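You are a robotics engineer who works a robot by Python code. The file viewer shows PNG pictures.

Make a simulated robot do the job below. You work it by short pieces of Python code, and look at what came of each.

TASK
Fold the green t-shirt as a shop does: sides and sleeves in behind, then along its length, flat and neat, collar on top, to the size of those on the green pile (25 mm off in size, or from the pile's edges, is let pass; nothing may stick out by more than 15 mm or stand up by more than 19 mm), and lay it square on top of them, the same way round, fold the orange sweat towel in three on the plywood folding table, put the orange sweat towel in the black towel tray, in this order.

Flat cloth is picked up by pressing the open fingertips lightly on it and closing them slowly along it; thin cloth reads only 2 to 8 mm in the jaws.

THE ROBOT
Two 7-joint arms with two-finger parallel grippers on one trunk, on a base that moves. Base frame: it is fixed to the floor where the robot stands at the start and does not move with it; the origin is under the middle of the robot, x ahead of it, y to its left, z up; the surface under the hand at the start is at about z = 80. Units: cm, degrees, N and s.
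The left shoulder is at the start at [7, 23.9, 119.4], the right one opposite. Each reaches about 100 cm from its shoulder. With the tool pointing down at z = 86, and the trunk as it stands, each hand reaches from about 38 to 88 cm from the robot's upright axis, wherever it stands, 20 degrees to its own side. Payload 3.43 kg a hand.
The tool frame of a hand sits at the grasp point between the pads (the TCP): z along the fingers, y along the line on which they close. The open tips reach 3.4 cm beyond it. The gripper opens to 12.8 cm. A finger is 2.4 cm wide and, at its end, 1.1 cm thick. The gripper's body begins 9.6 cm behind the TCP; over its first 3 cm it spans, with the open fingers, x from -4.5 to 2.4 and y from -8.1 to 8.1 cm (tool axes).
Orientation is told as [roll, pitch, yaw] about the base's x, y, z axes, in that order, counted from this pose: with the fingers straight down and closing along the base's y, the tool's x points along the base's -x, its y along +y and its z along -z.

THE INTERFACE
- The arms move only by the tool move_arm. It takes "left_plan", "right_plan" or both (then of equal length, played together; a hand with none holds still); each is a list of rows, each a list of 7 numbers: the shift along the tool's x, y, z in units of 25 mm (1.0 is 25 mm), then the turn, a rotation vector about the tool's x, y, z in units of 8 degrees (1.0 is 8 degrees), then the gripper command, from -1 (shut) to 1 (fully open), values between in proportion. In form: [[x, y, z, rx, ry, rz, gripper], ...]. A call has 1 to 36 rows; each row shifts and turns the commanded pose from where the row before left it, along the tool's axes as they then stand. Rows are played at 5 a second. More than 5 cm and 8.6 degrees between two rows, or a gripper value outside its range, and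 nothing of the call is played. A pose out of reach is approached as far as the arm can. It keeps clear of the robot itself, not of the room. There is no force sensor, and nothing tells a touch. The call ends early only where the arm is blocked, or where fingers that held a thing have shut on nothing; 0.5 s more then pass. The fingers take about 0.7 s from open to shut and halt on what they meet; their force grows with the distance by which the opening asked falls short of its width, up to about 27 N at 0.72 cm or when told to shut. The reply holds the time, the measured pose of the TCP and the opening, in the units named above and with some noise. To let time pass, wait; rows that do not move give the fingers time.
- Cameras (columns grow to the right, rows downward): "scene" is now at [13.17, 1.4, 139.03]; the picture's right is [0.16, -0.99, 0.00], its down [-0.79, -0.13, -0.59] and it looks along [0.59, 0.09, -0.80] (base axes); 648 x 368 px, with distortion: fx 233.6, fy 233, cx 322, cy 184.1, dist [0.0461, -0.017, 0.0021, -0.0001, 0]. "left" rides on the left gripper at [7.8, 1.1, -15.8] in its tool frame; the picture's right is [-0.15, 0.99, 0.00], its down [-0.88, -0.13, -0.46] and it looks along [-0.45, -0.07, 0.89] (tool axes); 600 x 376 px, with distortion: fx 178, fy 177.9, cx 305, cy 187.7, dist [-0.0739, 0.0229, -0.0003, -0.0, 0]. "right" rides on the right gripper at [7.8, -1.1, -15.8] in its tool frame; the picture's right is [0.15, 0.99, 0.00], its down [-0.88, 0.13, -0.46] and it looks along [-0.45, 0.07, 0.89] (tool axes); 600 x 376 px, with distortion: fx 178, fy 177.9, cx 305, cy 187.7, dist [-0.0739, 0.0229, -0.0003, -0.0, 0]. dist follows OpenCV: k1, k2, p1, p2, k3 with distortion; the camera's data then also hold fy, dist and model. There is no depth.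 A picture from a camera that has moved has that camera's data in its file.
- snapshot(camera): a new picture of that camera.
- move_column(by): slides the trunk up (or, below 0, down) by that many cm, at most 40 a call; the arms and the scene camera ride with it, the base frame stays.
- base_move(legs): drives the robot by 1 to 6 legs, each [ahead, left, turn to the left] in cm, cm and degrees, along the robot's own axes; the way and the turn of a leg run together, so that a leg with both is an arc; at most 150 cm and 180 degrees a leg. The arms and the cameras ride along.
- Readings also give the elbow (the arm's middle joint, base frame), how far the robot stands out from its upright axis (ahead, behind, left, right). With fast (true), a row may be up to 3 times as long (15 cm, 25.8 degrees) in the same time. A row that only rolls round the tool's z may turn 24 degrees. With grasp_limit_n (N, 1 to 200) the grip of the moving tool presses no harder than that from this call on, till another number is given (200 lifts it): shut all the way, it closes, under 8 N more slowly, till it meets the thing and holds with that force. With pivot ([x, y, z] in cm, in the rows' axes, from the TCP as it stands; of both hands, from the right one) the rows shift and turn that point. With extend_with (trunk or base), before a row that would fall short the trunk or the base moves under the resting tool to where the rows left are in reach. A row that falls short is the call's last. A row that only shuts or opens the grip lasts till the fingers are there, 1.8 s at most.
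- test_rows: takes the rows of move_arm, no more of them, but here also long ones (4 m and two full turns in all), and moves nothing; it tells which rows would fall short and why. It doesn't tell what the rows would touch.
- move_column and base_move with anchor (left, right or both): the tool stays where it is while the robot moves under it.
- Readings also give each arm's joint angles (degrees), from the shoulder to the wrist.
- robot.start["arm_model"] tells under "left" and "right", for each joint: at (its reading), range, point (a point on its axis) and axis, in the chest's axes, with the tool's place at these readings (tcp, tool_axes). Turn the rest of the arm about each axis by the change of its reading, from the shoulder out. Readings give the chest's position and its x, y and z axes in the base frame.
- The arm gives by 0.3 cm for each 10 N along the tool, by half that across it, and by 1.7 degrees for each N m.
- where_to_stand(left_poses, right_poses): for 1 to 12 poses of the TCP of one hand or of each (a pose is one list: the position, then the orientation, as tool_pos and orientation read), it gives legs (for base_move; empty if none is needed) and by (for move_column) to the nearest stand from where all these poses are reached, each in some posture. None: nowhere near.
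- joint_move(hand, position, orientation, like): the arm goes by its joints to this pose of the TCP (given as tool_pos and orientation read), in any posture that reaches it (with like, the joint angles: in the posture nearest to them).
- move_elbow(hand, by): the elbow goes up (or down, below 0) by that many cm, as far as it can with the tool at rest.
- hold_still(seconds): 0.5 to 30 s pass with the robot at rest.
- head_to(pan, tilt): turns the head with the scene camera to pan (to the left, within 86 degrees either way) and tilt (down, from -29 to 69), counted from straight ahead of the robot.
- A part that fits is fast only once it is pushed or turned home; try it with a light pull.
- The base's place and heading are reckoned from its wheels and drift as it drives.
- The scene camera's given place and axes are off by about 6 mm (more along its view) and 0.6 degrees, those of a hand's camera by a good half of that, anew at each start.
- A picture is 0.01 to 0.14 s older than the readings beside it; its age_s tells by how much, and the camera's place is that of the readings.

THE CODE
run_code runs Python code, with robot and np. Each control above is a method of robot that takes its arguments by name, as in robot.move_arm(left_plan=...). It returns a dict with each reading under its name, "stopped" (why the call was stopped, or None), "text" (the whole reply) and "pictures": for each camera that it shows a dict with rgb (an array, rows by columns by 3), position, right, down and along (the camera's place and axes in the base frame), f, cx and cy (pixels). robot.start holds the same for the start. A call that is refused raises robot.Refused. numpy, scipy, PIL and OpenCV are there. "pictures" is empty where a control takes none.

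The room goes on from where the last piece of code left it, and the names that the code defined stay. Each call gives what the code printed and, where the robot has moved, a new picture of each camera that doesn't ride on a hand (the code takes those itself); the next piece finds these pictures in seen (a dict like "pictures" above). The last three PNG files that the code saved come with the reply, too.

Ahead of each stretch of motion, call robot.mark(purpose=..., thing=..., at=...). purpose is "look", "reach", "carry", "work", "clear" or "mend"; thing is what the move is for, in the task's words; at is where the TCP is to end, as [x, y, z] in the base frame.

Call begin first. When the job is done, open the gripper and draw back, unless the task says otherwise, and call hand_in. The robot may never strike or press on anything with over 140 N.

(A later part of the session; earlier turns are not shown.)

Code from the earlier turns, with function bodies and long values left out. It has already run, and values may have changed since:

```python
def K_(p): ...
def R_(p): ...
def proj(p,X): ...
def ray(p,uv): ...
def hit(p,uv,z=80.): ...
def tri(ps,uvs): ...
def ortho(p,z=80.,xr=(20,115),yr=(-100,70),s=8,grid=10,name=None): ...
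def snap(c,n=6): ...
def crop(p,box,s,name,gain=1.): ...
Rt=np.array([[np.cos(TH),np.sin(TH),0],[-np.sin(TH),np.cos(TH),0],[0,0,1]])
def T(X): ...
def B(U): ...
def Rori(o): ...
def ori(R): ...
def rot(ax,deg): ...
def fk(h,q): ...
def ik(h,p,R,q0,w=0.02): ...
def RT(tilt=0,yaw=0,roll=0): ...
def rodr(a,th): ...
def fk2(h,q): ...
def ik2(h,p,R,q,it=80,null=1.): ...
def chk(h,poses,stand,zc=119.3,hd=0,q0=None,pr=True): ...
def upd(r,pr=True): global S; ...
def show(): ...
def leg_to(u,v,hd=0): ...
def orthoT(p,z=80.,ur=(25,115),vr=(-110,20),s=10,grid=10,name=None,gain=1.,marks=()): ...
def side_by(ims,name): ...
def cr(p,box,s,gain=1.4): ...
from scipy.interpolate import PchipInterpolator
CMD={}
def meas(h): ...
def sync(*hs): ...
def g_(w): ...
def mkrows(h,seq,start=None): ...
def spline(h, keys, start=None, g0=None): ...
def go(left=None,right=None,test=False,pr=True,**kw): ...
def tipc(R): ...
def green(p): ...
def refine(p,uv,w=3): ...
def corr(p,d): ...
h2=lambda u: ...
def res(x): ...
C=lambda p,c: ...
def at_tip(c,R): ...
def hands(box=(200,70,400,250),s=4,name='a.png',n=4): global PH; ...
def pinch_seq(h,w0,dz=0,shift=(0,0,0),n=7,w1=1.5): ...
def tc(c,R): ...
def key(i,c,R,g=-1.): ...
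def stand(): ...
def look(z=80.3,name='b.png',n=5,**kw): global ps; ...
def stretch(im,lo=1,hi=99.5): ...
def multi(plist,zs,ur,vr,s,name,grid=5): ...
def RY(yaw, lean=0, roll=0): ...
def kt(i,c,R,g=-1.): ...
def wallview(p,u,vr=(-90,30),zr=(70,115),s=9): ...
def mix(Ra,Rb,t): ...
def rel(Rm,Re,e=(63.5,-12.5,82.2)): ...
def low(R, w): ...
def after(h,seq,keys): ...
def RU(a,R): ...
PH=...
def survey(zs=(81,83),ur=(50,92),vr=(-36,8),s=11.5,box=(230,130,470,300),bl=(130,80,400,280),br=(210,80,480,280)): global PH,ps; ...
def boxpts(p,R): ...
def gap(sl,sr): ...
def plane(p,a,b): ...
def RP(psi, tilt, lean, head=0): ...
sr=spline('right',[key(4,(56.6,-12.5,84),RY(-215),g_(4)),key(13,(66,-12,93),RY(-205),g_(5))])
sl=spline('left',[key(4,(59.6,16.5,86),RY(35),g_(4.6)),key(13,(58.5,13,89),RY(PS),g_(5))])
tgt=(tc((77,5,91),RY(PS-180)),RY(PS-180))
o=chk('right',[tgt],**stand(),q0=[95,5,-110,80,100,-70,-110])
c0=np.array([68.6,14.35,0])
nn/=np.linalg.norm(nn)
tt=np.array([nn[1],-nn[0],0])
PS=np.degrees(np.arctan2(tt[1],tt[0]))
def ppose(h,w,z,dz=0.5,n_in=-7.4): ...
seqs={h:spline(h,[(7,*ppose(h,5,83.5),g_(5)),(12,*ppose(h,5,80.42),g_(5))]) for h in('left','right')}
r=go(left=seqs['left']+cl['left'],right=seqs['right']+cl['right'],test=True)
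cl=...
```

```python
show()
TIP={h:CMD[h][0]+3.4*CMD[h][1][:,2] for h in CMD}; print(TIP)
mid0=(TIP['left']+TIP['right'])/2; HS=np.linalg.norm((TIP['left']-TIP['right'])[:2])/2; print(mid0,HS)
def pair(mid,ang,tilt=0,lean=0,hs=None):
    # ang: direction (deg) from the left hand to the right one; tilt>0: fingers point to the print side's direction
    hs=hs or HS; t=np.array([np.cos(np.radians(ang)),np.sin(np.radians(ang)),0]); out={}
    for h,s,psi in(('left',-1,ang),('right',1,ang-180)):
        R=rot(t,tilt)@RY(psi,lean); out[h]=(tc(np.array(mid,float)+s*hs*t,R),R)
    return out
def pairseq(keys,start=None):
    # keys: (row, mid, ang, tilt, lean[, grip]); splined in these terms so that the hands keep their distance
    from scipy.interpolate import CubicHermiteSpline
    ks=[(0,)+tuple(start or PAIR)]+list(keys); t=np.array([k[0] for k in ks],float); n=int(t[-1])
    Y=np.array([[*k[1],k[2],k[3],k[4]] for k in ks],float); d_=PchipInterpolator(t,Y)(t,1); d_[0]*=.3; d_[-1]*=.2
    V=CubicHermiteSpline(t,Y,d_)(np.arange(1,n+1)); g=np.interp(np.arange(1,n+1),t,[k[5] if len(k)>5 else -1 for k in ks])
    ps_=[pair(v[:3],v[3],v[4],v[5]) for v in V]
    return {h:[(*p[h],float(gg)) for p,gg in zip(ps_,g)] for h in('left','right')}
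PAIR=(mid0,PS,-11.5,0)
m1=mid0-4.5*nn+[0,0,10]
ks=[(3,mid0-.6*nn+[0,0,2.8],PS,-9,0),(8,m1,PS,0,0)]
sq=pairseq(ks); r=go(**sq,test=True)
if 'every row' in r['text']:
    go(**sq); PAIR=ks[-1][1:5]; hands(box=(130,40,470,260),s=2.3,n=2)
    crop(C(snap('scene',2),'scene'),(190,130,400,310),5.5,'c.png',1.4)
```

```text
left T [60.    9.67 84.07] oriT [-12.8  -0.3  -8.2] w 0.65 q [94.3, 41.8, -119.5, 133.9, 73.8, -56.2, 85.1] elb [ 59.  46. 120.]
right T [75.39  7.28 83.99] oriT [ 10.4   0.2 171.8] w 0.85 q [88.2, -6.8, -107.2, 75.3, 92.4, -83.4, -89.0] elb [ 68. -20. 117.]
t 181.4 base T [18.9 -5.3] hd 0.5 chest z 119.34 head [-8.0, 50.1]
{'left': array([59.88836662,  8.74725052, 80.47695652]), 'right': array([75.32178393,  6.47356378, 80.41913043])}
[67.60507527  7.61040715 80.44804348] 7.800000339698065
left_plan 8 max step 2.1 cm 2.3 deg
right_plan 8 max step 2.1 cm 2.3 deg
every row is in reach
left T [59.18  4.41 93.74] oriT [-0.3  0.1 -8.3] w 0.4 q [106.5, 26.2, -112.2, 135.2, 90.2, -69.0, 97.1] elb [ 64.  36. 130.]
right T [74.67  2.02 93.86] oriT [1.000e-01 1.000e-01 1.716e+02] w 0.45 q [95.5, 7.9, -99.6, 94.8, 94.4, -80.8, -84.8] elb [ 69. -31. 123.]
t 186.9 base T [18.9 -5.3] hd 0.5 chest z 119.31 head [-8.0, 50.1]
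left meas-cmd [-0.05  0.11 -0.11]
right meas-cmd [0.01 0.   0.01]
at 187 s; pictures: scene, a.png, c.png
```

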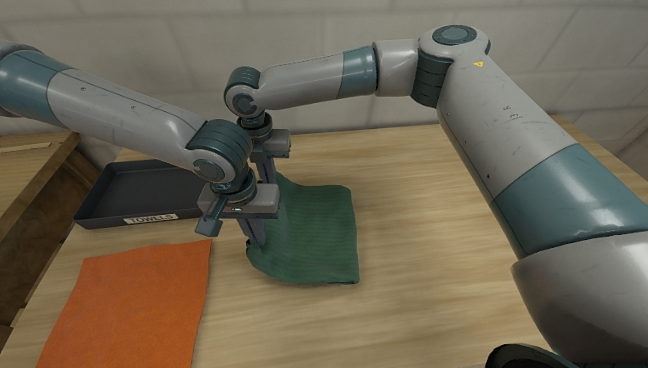

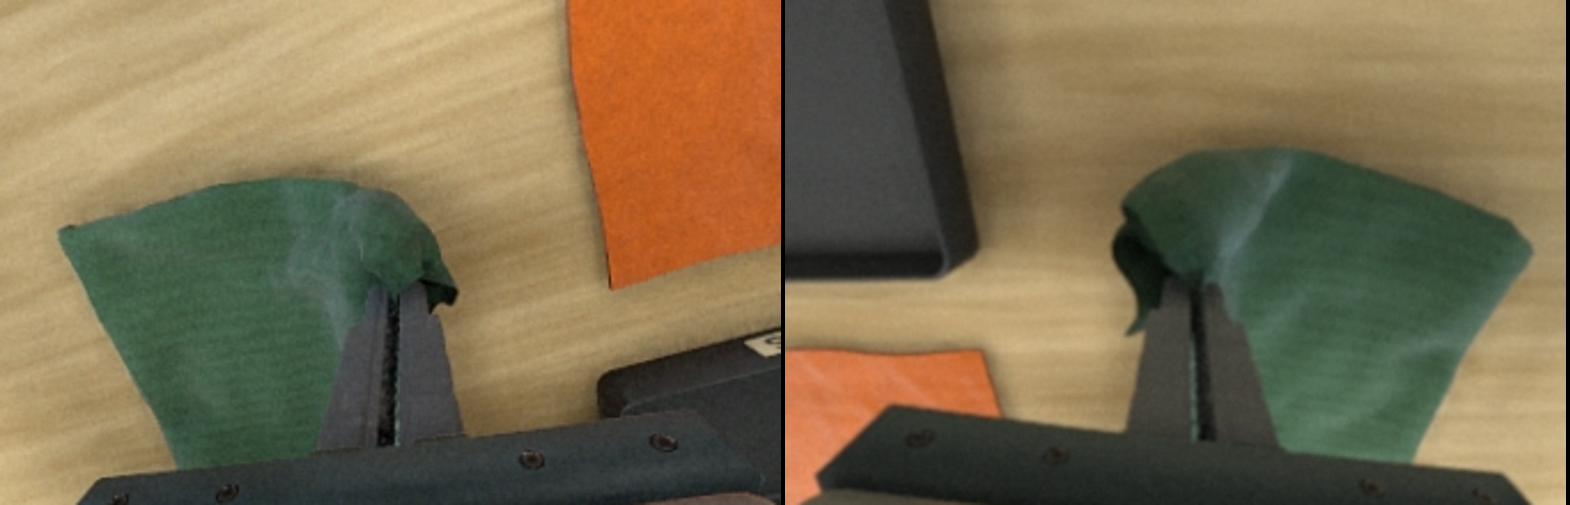

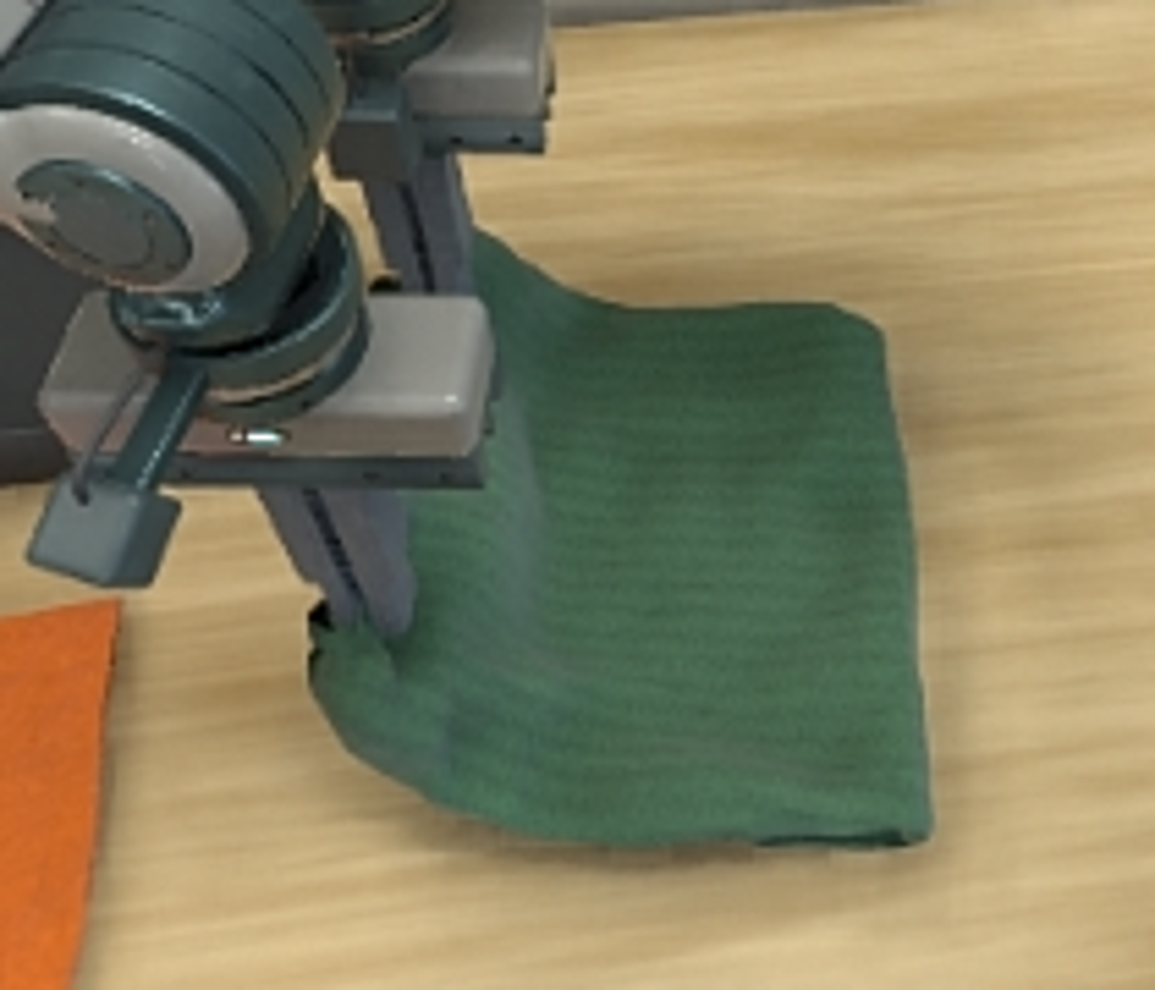

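```python
ps=C(snap('scene',3),'scene')
for h,a,b in(('right',(279.6,184.8),(260,181.5)),('left',(328.7,168.3),(247.3,240.9))):
    X,e=tri([PH[h],ps],[np.array(a)-.5,np.array(b)-.5]); print(h,T(X).round(1),e,'on table it would be',T(hit(PH[h],[a],80.3)).round(1))
side_by([stretch(cr(PH['left'],(240,100,360,200),6.5,1.)),stretch(cr(PH['right'],(260,90,380,200),6.5,1.))],'a.png')
for h in('left','right'): print(h,proj(PH[h],B([[60.3,11.2,80.3],[56,10,80.3],[76,9,80.3],[81,7,80.3]])).round())
```

```text
right [74.4  4.5 93.3] [array([ 2.6, -0.3]), array([-1.1, -0. ])] on table it would be [[67.8  6.8 80.3]]
left [59.8  7.2 89.4] [array([-0.2,  0.9]), array([-0.2,  0.4])] on table it would be [[63.5  7.5 80.3]]
left [[346. 145.]
 [333. 121.]
 [350. 221.]
 [345. 240.]]
right [[260. 218.]
 [268. 234.]
 [263. 140.]
 [273. 107.]]
at 187 s; pictures: a.png
```

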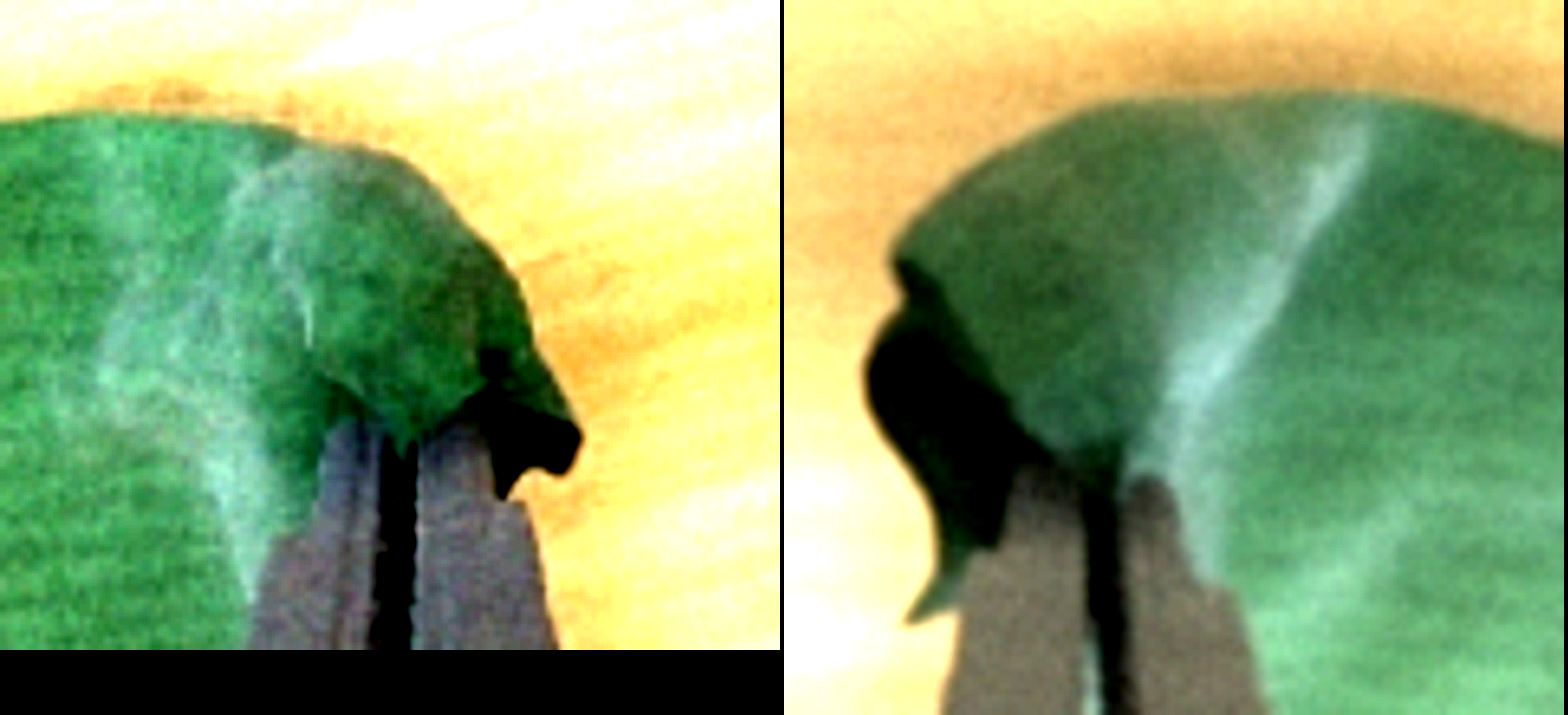

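```python
ks=[(7,mid0-13.5*nn+[1,0,19],PS,3,2),(13,mid0-21*nn+[2.5,0,24.5],PS-3,6,4)]
sq=pairseq(ks); r=go(**sq,test=True); print(min(gap(sq['left'],sq['right'])))
if 'every row' in r['text']:
    go(**sq); PAIR=ks[-1][1:5]
    z0=meas('left')[0][2]
    upd(robot.move_column(by=10)); sync()
    PAIR=(PAIR[0]+[0,0,meas('left')[0][2]-z0],)+tuple(PAIR[1:]); print(PAIR,[ (pair(*PAIR)[h][0]-CMD[h][0]).round(2) for h in CMD])
    hands(box=(100,20,500,280),s=2,n=2)
```

```text
left_plan 13 max step 2.2 cm 1.0 deg
right_plan 13 max step 2.2 cm 1.0 deg
every row is in reach
6.7
left T [ 59.08 -11.87 108.29] oriT [  5.7  -3.7 -11.7] w 0.4 q [120.0, 2.8, -97.3, 116.0, 112.0, -78.9, 96.0] elb [ 63.  18. 140.]
right T [ 74.89 -15.18 108.34] oriT [ -6.1  -3.8 169.2] w 0.45 q [105.1, 33.1, -91.0, 105.6, 108.3, -87.8, -95.4] elb [ 63. -49. 129.]
t 190.9 base T [18.9 -5.3] hd 0.5 chest z 119.35 head [-8.0, 50.1]
left meas-cmd [-0.01  0.06 -0.03]
right meas-cmd [ 0.05 -0.08  0.02]
left T [ 59.09 -11.87 118.13] oriT [  5.7  -3.7 -11.7] w 0.4 q [120.1, 2.8, -97.5, 116.2, 112.0, -78.5, 96.1] elb [ 63.  18. 151.]
right T [ 74.9  -15.18 118.23] oriT [ -6.1  -3.8 169.2] w 0.45 q [105.4, 33.1, -91.5, 105.8, 108.4, -87.3, -95.3] elb [ 63. -49. 139.]
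t 193.2 base T [18.9 -5.3] hd 0.5 chest z 129.37 head [-8.0, 50.1]
(array([ 67.03821183, -13.16444179, 114.78804348]), np.float64(-11.397572574718508), 6, 4) [array([-0.  , -0.06,  0.03]), array([-0.06,  0.08, -0.07])]
at 195 s; pictures: scene, a.png
```

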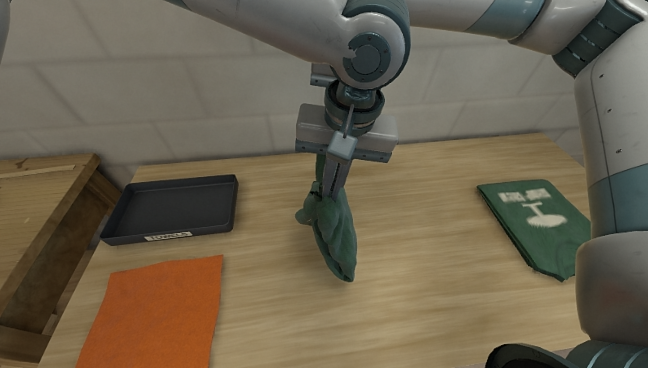

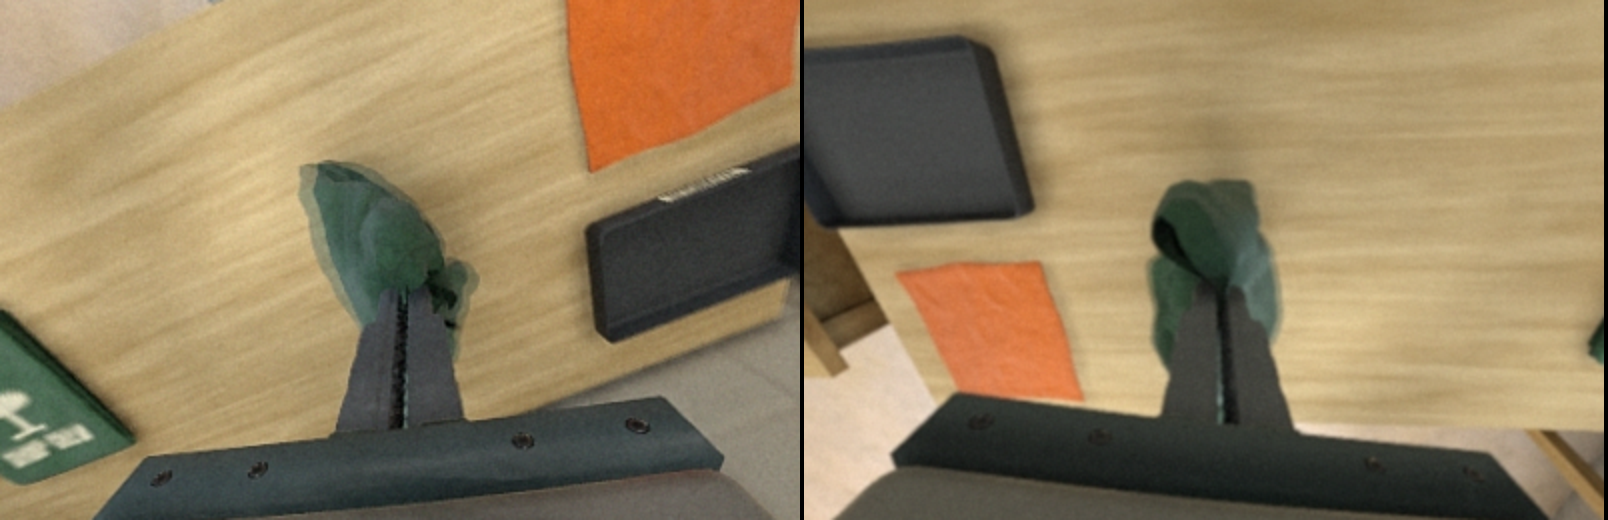

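```python
ps=C(snap('scene',1),'scene'); PH={c:C(snap(c,1),c) for c in('left','right')}
side_by([stretch(cr(ps,(280,145,375,290),6,1.)),stretch(cr(PH['left'],(235,90,355,220),4.2,1.)),stretch(cr(PH['right'],(255,100,355,220),4.5,1.))],'a.png')
print([T(p['position']).round(1) for p in (ps,PH['left'],PH['right'])])
```

```text
[array([ 33.1,  -6.4, 149.5]), array([ 50.2, -10.5, 133.4]), array([ 83.2, -17.1, 133.4])]
at 195 s; pictures: a.png
```

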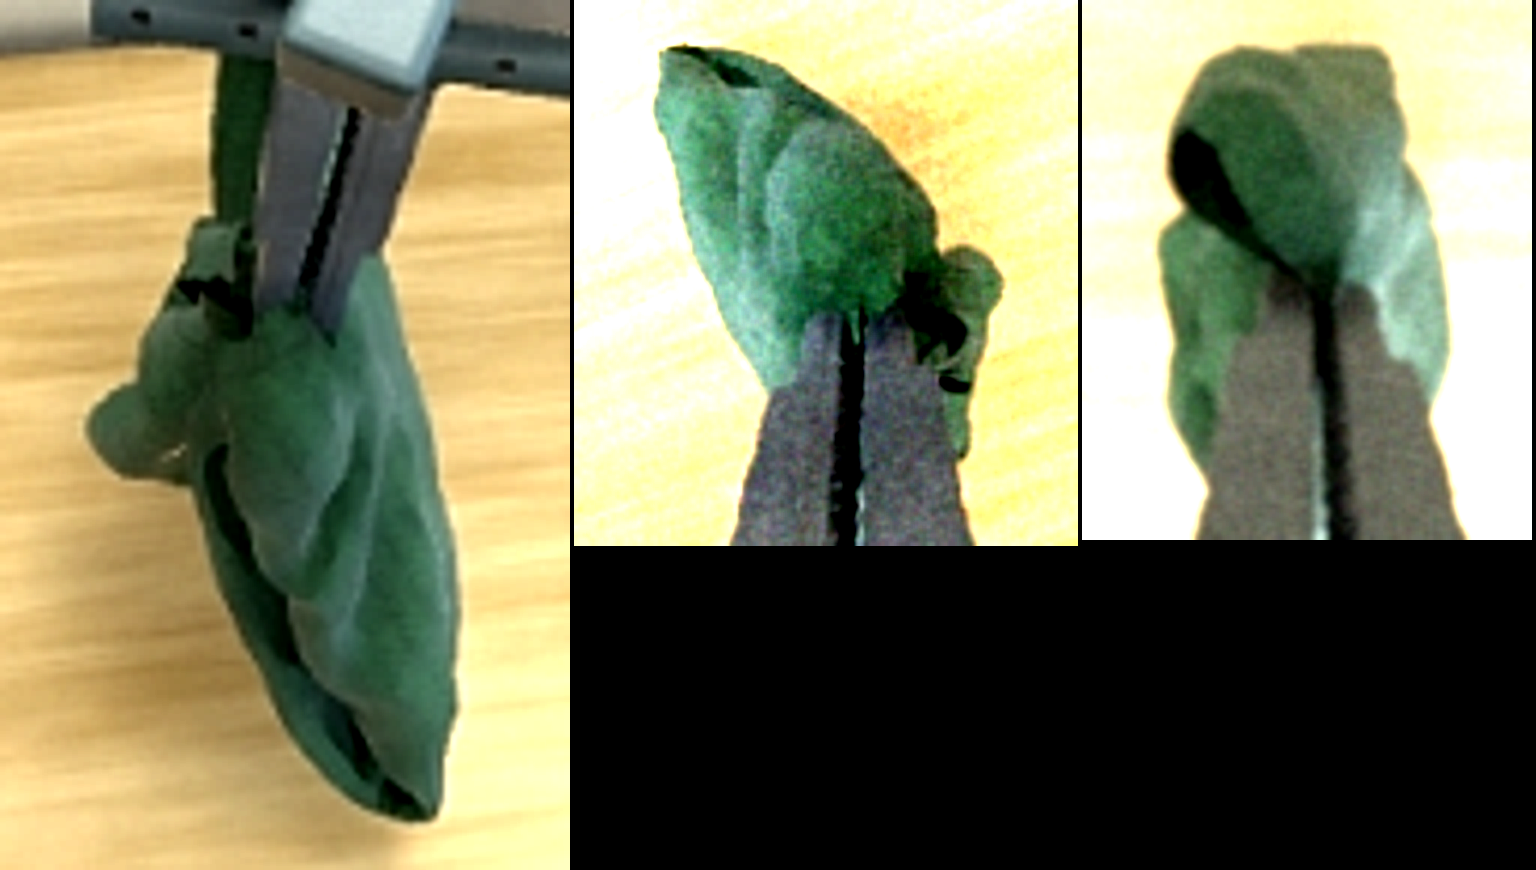

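```python
ps=C(snap('scene',4),'scene'); PH={c:C(snap(c,4),c) for c in('left','right')}
side_by([stretch(cr(ps,(280,145,375,290),6,1.)),stretch(cr(PH['left'],(235,90,355,240),4.2,1.)),stretch(cr(PH['right'],(255,100,355,240),4.5,1.))],'a.png')
for ps_,uv in[([ps,PH['left']],[(297,216),(332,153)]),([ps,PH['right']],[(297,216),(274,153)]),([ps,PH['left']],[(350,281),(258,101)]),([ps,PH['left']],[(311,192),(327,168)])]:
    X,e=tri(ps_,[np.array(u,float) for u in uv]); print(T(X).round(1),e)
show()
```

```text
[66.1 -5.  97.6] [array([1.2, 0.7]), array([1.6, 0.3])]
[69.3 -4.4 93. ] [array([-0.6, -0.1]), array([0.7, 0.1])]
[ 51.3 -16.4  89. ] [array([-0.1,  0. ]), array([-0.1,  0. ])]
[ 60.3  -8.5 114.5] [array([1.7, 0.9]), array([3. , 0.6])]
left T [ 59.09 -11.87 118.13] oriT [  5.7  -3.7 -11.7] w 0.4 q [120.1, 2.8, -97.5, 116.2, 112.0, -78.5, 96.1] elb [ 63.  18. 151.]
right T [ 74.9  -15.18 118.23] oriT [ -6.1  -3.8 169.2] w 0.45 q [105.4, 33.1, -91.5, 105.8, 108.4, -87.3, -95.3] elb [ 63. -49. 139.]
t 193.2 base T [18.9 -5.3] hd 0.5 chest z 129.37 head [-8.0, 50.1]
at 195 s; pictures: a.png
```

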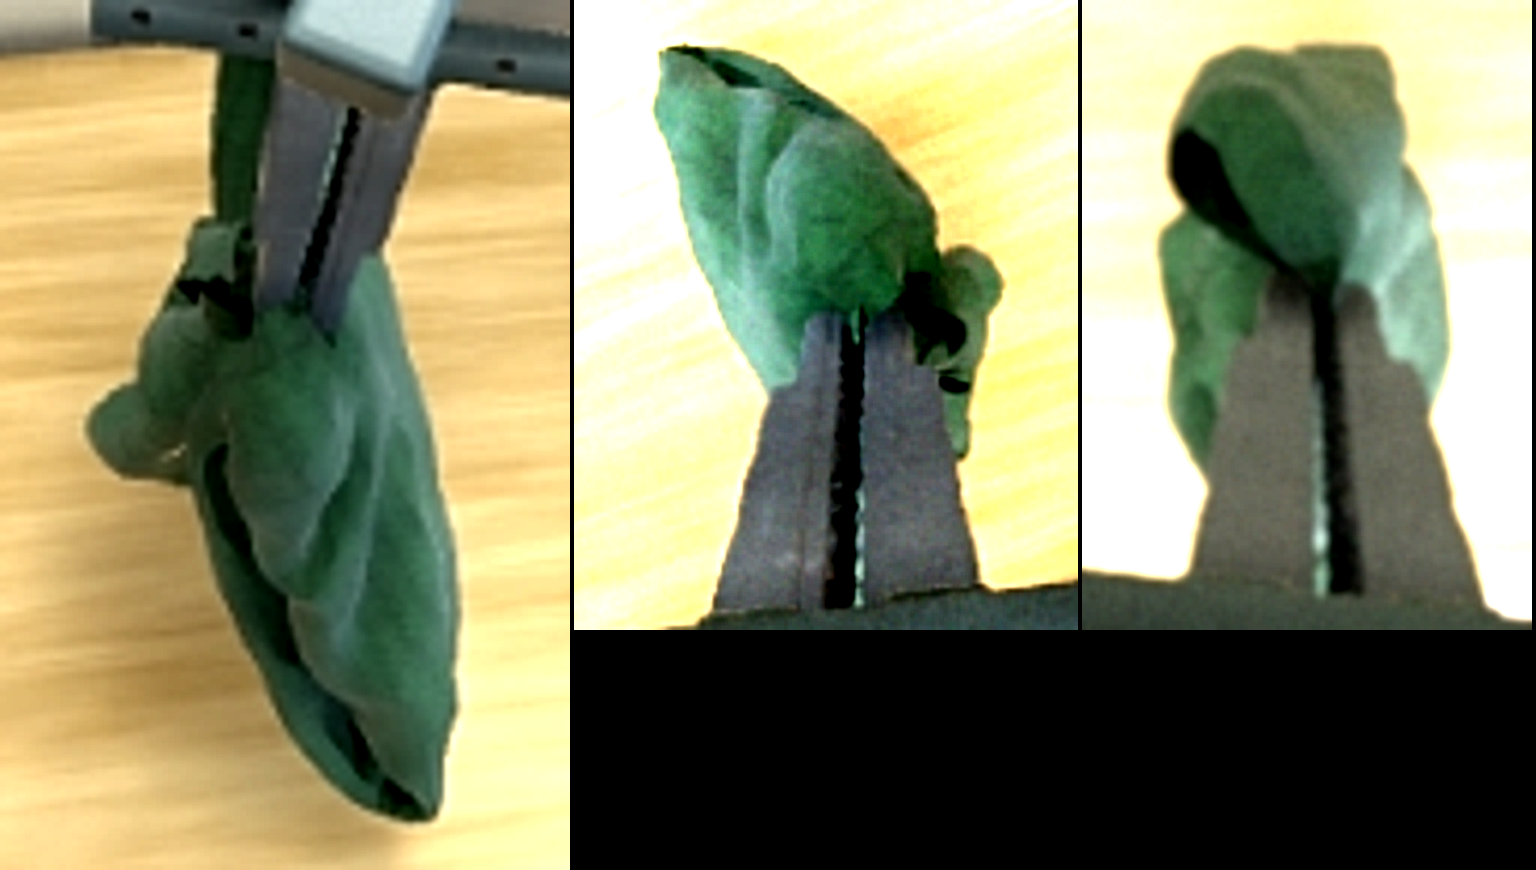

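```python
ks=[(11,(75,-10,115.2),-50,12,5),(22,(86,-6,115.5),-90,22,6)]
sq=pairseq(ks); r=go(**sq,test=True); print(min(gap(sq['left'],sq['right'])))
if 'every row' in r['text']:
    go(**sq); PAIR=(np.array(ks[-1][1],float),)+ks[-1][2:5]
    pa=C(snap('scene',2),'scene'); hands(box=(150,20,450,260),s=2.6,n=2)
    crop(pa,(190,60,400,280),4.5,'b.png',1.4)
    upd(robot.head_to(pan=-62,tilt=45))
    pb=C(snap('scene',2),'scene'); crop(pb,(0,0,648,368),2,'c.png',1.2)
```

```text
left_plan 22 max step 1.9 cm 4.8 deg
right_plan 22 max step 0.6 cm 4.7 deg
every row is in reach
8.5
left T [ 84.69   2.2  118.93] oriT [ 22.7  -5.2 -92.3] w 0.4 q [109.9, 27.1, -99.3, 104.0, 86.2, -74.6, -13.5] elb [ 63.  36. 142.]
right T [ 84.71 -14.09 118.72] oriT [-22.2  -5.5  92.1] w 0.42 q [110.0, 31.1, -99.5, 105.9, 86.4, -74.8, -14.1] elb [ 63. -48. 142.]
t 200.4 base T [18.9 -5.3] hd 0.5 chest z 129.32 head [-8.0, 50.1]
left meas-cmd [-0.04  0.05  0.29]
right meas-cmd [-0.03  0.06  0.08]
left T [ 84.7    2.21 118.92] oriT [ 22.7  -5.2 -92.2] w 0.4 q [109.9, 27.1, -99.3, 104.0, 86.2, -74.6, -13.5] elb [ 63.  36. 142.]
right T [ 84.72 -14.07 118.7 ] oriT [-22.2  -5.5  92.1] w 0.42 q [109.9, 31.1, -99.5, 105.9, 86.4, -74.8, -14.2] elb [ 63. -48. 142.]
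t 204.2 base T [18.9 -5.3] hd 0.5 chest z 129.32 head [-62.1, 45.0]
at 205 s; pictures: scene, a.png, b.png, c.png
```

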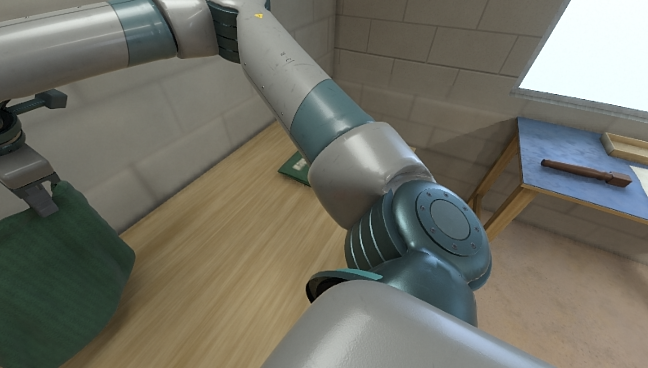

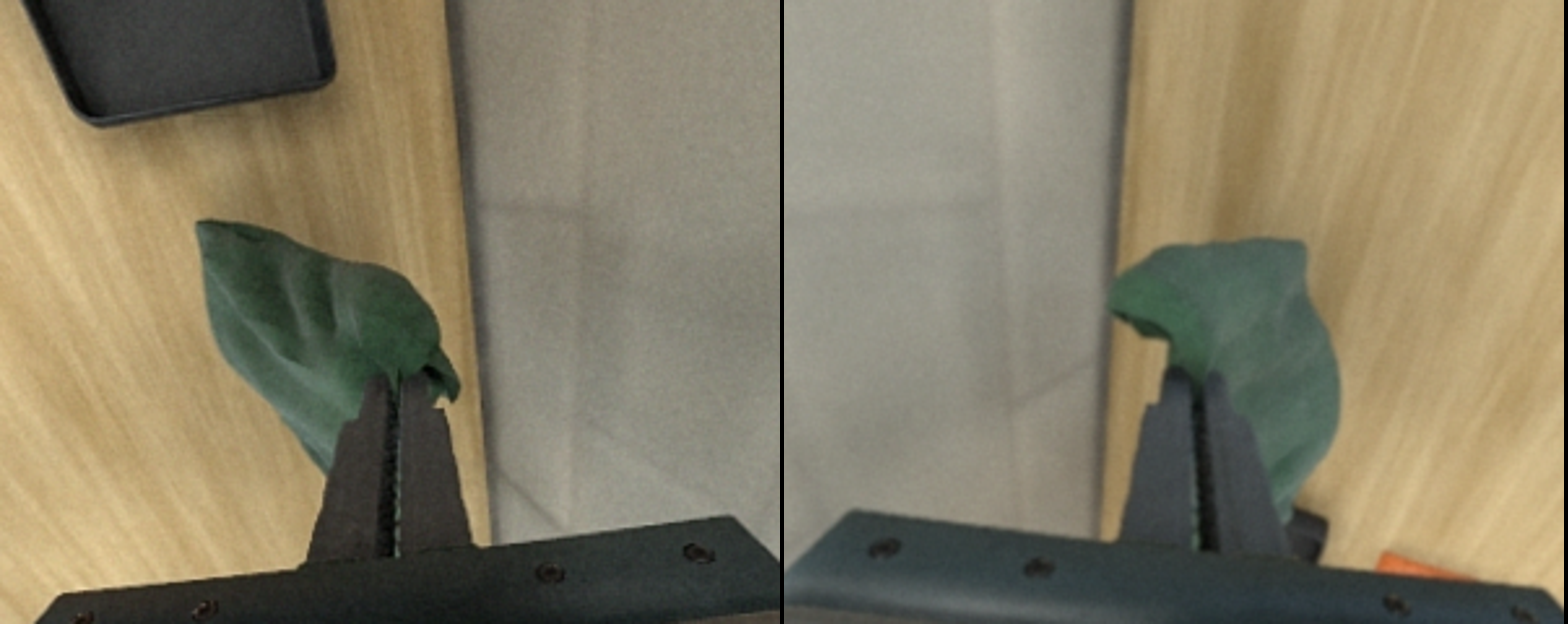

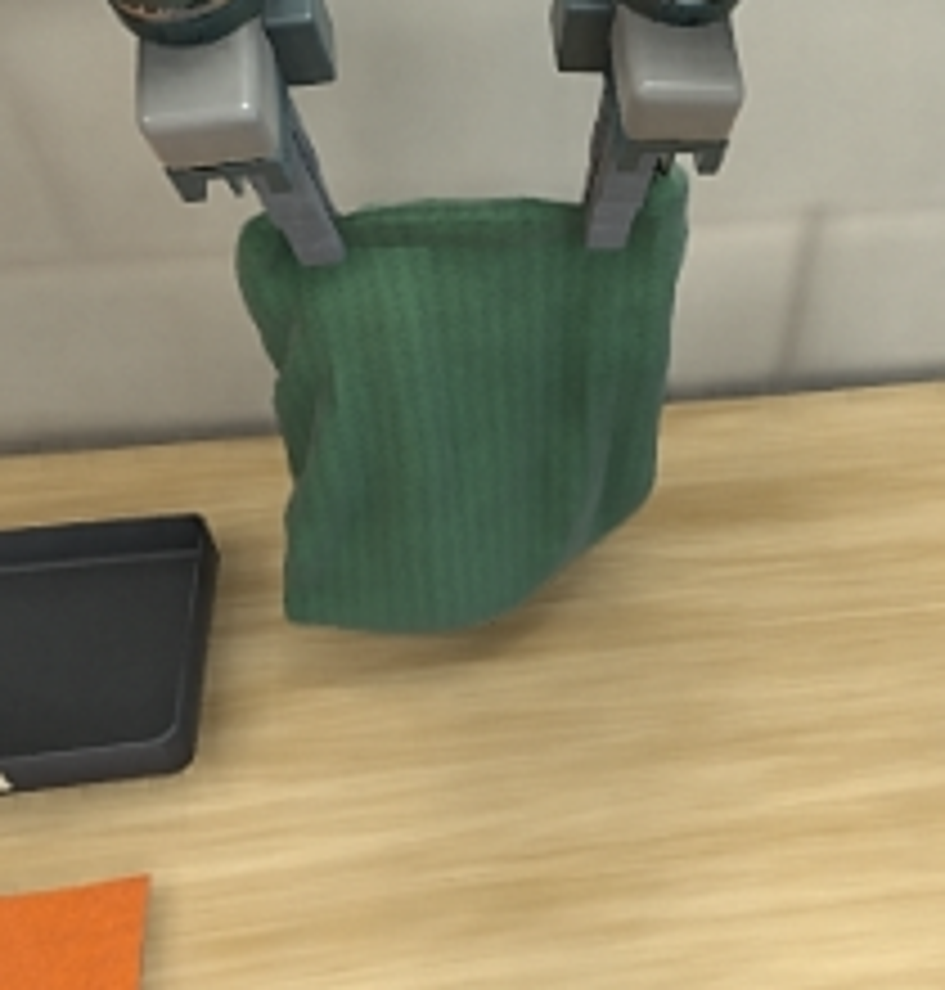

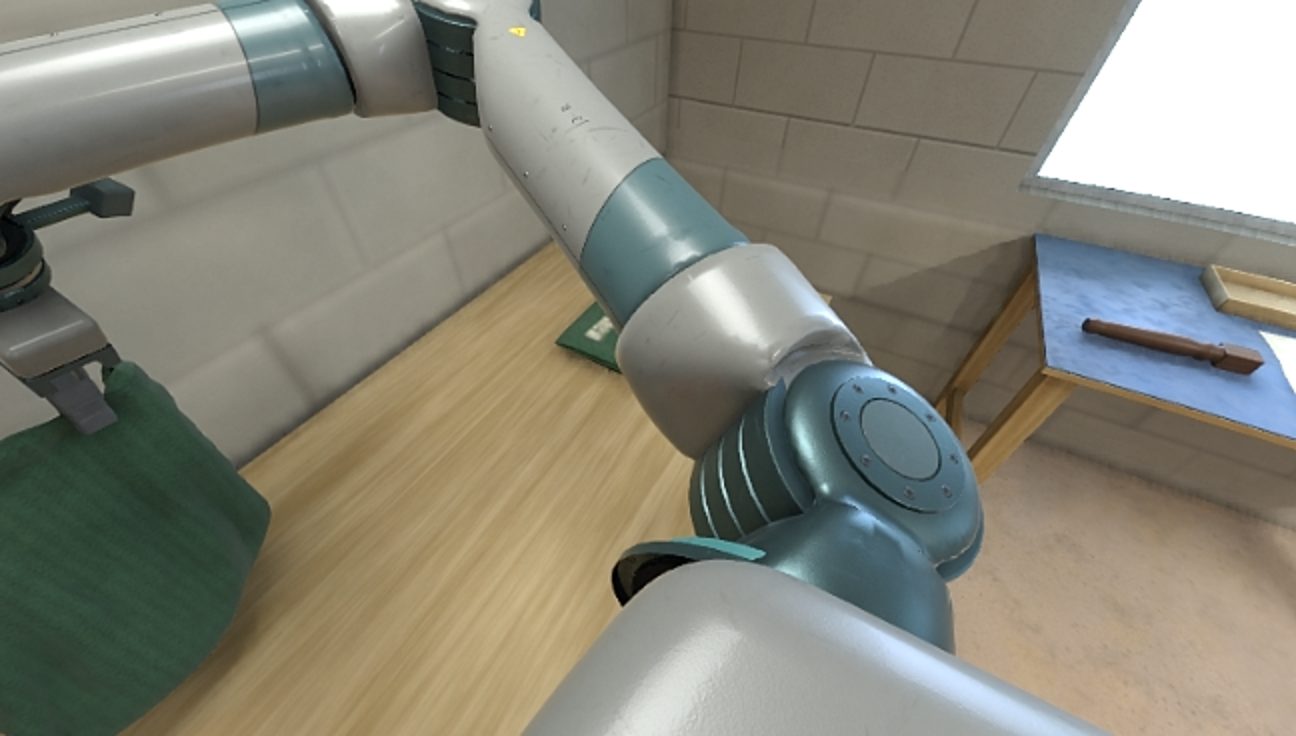

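```python
upd(robot.head_to(pan=0,tilt=50),pr=False)
upd(robot.base_move(legs=[leg_to(3,-81,0)])); sync()
def getpair():
    tp={h:CMD[h][0]+3.4*CMD[h][1][:,2] for h in CMD}; dd=tp['right']-tp['left']
    return ((tp['left']+tp['right'])/2,np.degrees(np.arctan2(dd[1],dd[0])),PAIR[2],PAIR[3])
PAIR=getpair(); print(PAIR,[(pair(*PAIR)[h][0]-CMD[h][0]).round(2) for h in CMD])
ps=C(snap('scene',2),'scene'); PH={c:C(snap(c,2),c) for c in('left','right')}
side_by([orthoT(p,z=83,ur=(38,92),vr=(-106,-62),s=11.5,grid=5,gain=1.3) for p in(ps,PH['left'],PH['right'])],'a.png')
side_by([cr(PH['left'],(100,20,500,280),2,1.6),cr(PH['right'],(100,20,500,280),2,1.3)],'b.png')
crop(ps,(220,60,440,300),4.2,'c.png',1.4)
```

```text
left T [ 68.84 -73.18 118.96] oriT [ 22.7  -5.2 -93.3] w 0.4 q [109.9, 27.1, -99.2, 104.0, 86.2, -74.6, -13.5] elb [ 48. -39. 142.]
right T [ 68.56 -89.48 118.7 ] oriT [-22.2  -5.5  91.1] w 0.42 q [110.0, 31.2, -99.5, 105.9, 86.4, -74.8, -14.2] elb [  46. -123.  142.]
t 215.4 base T [  2.9 -79.1] hd -0.4 chest z 129.32 head [0.0, 50.0]
(array([ 69.98451695, -81.35068571, 115.7014061 ]), np.float64(-91.08736463565855), 22, 6) [array([ 0.03,  0.01, -0.12]), array([0.01, 0.  , 0.14])]
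at 217 s; pictures: scene, a.png, b.png, c.png
```

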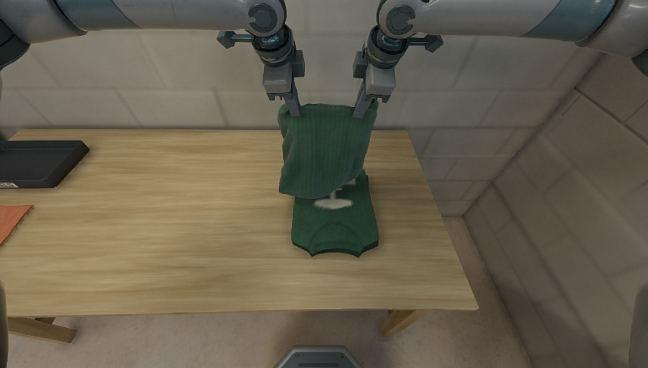

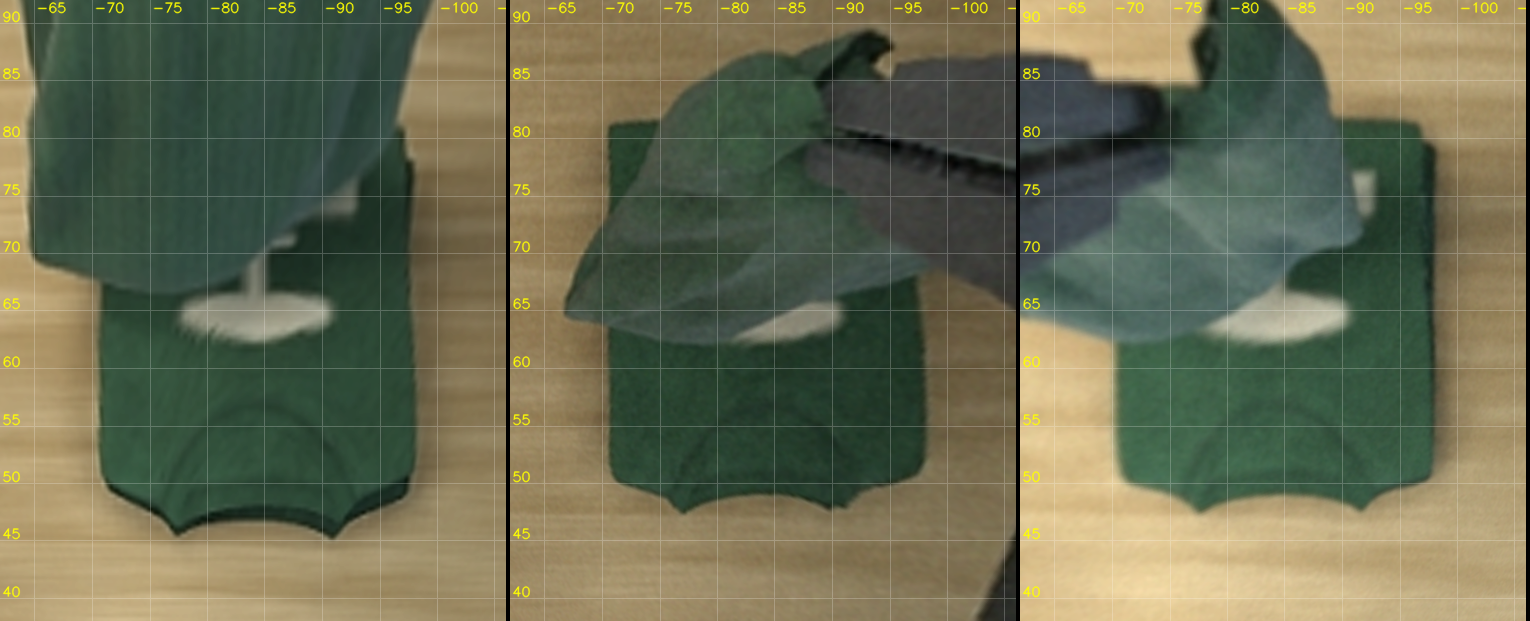

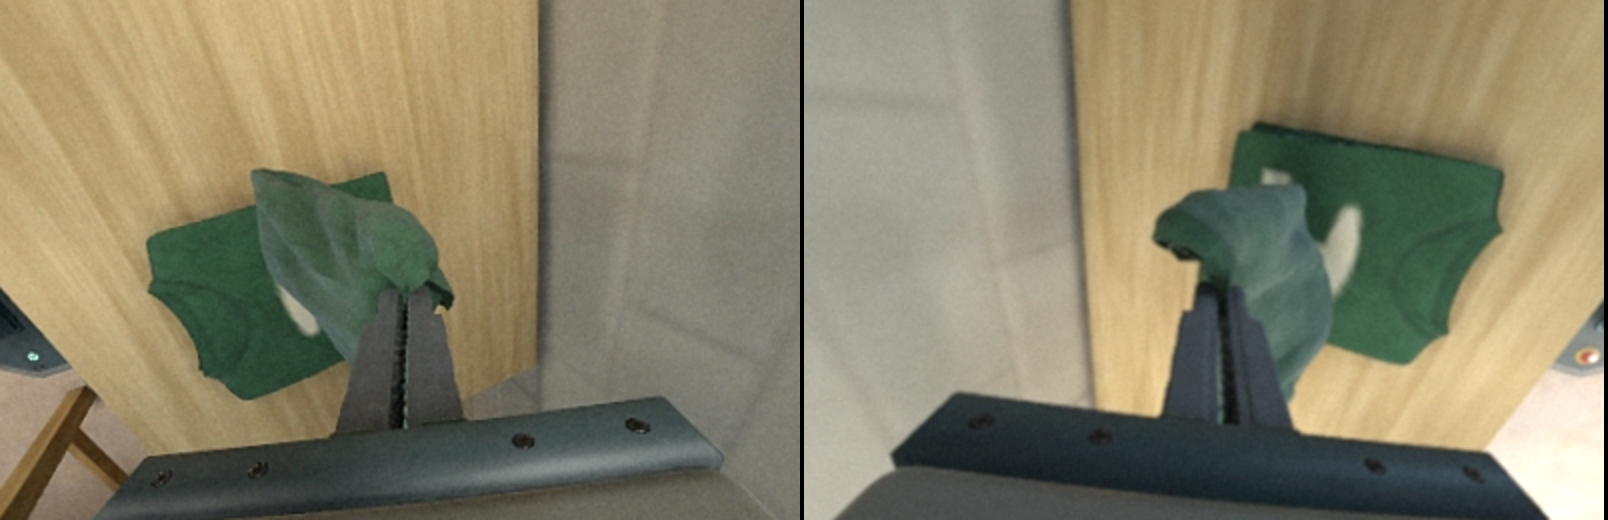

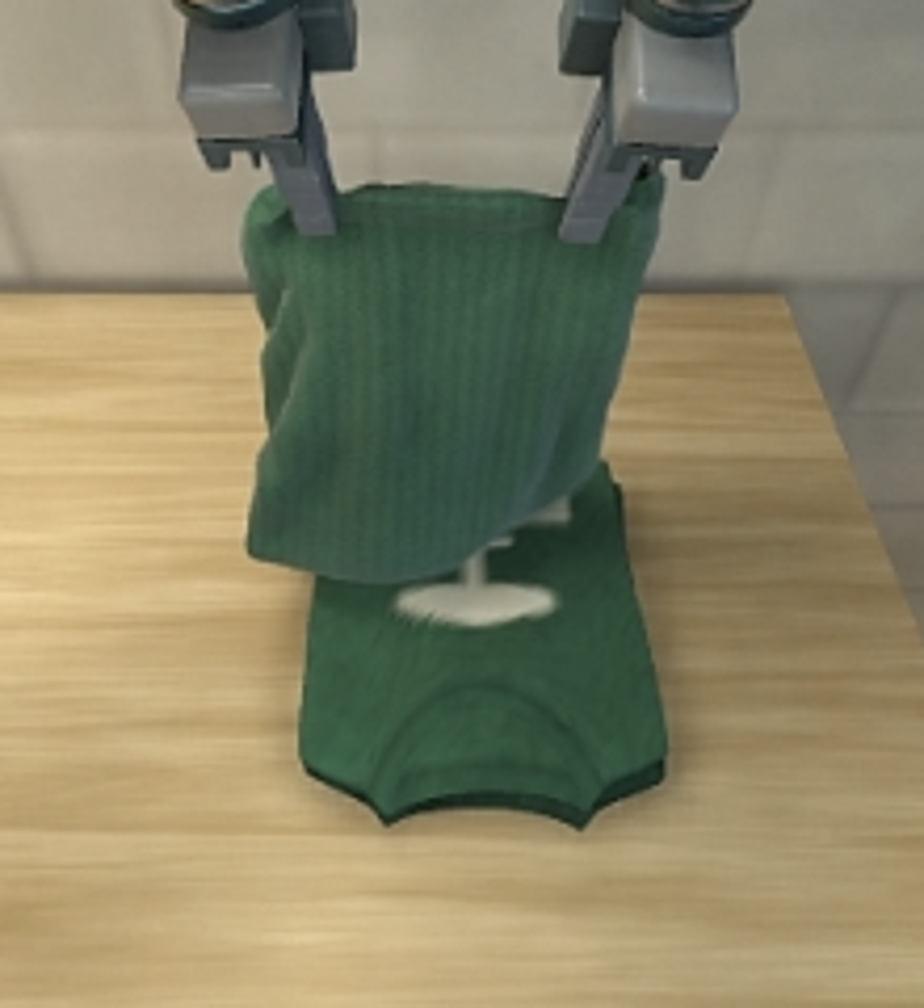

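```python
import inspect
ps=C(snap('scene',3),'scene'); PH={c:C(snap(c,2),c) for c in('left','right')}
crop(ps,(130,40,520,368),3.4,'a.png',1.3)
side_by([cr(PH['left'],(0,0,600,376),1.6,1.5),cr(PH['right'],(0,0,600,376),1.6,1.3)],'b.png')
show()
print([T(p['position']).round(1) for p in (ps,PH['left'],PH['right'])])
```

```text
left T [ 68.84 -73.18 118.96] oriT [ 22.7  -5.2 -93.3] w 0.4 q [109.9, 27.1, -99.2, 104.0, 86.2, -74.6, -13.5] elb [ 48. -39. 142.]
right T [ 68.56 -89.48 118.7 ] oriT [-22.2  -5.5  91.1] w 0.42 q [110.0, 31.2, -99.5, 105.9, 86.4, -74.8, -14.2] elb [  46. -123.  142.]
t 215.4 base T [  2.9 -79.1] hd -0.4 chest z 129.32 head [0.0, 50.0]
[array([ 17.3, -79.5, 149.4]), array([ 64.6, -63.6, 133.2]), array([ 64.1, -98.5, 132.9])]
at 217 s; pictures: a.png, b.png
```

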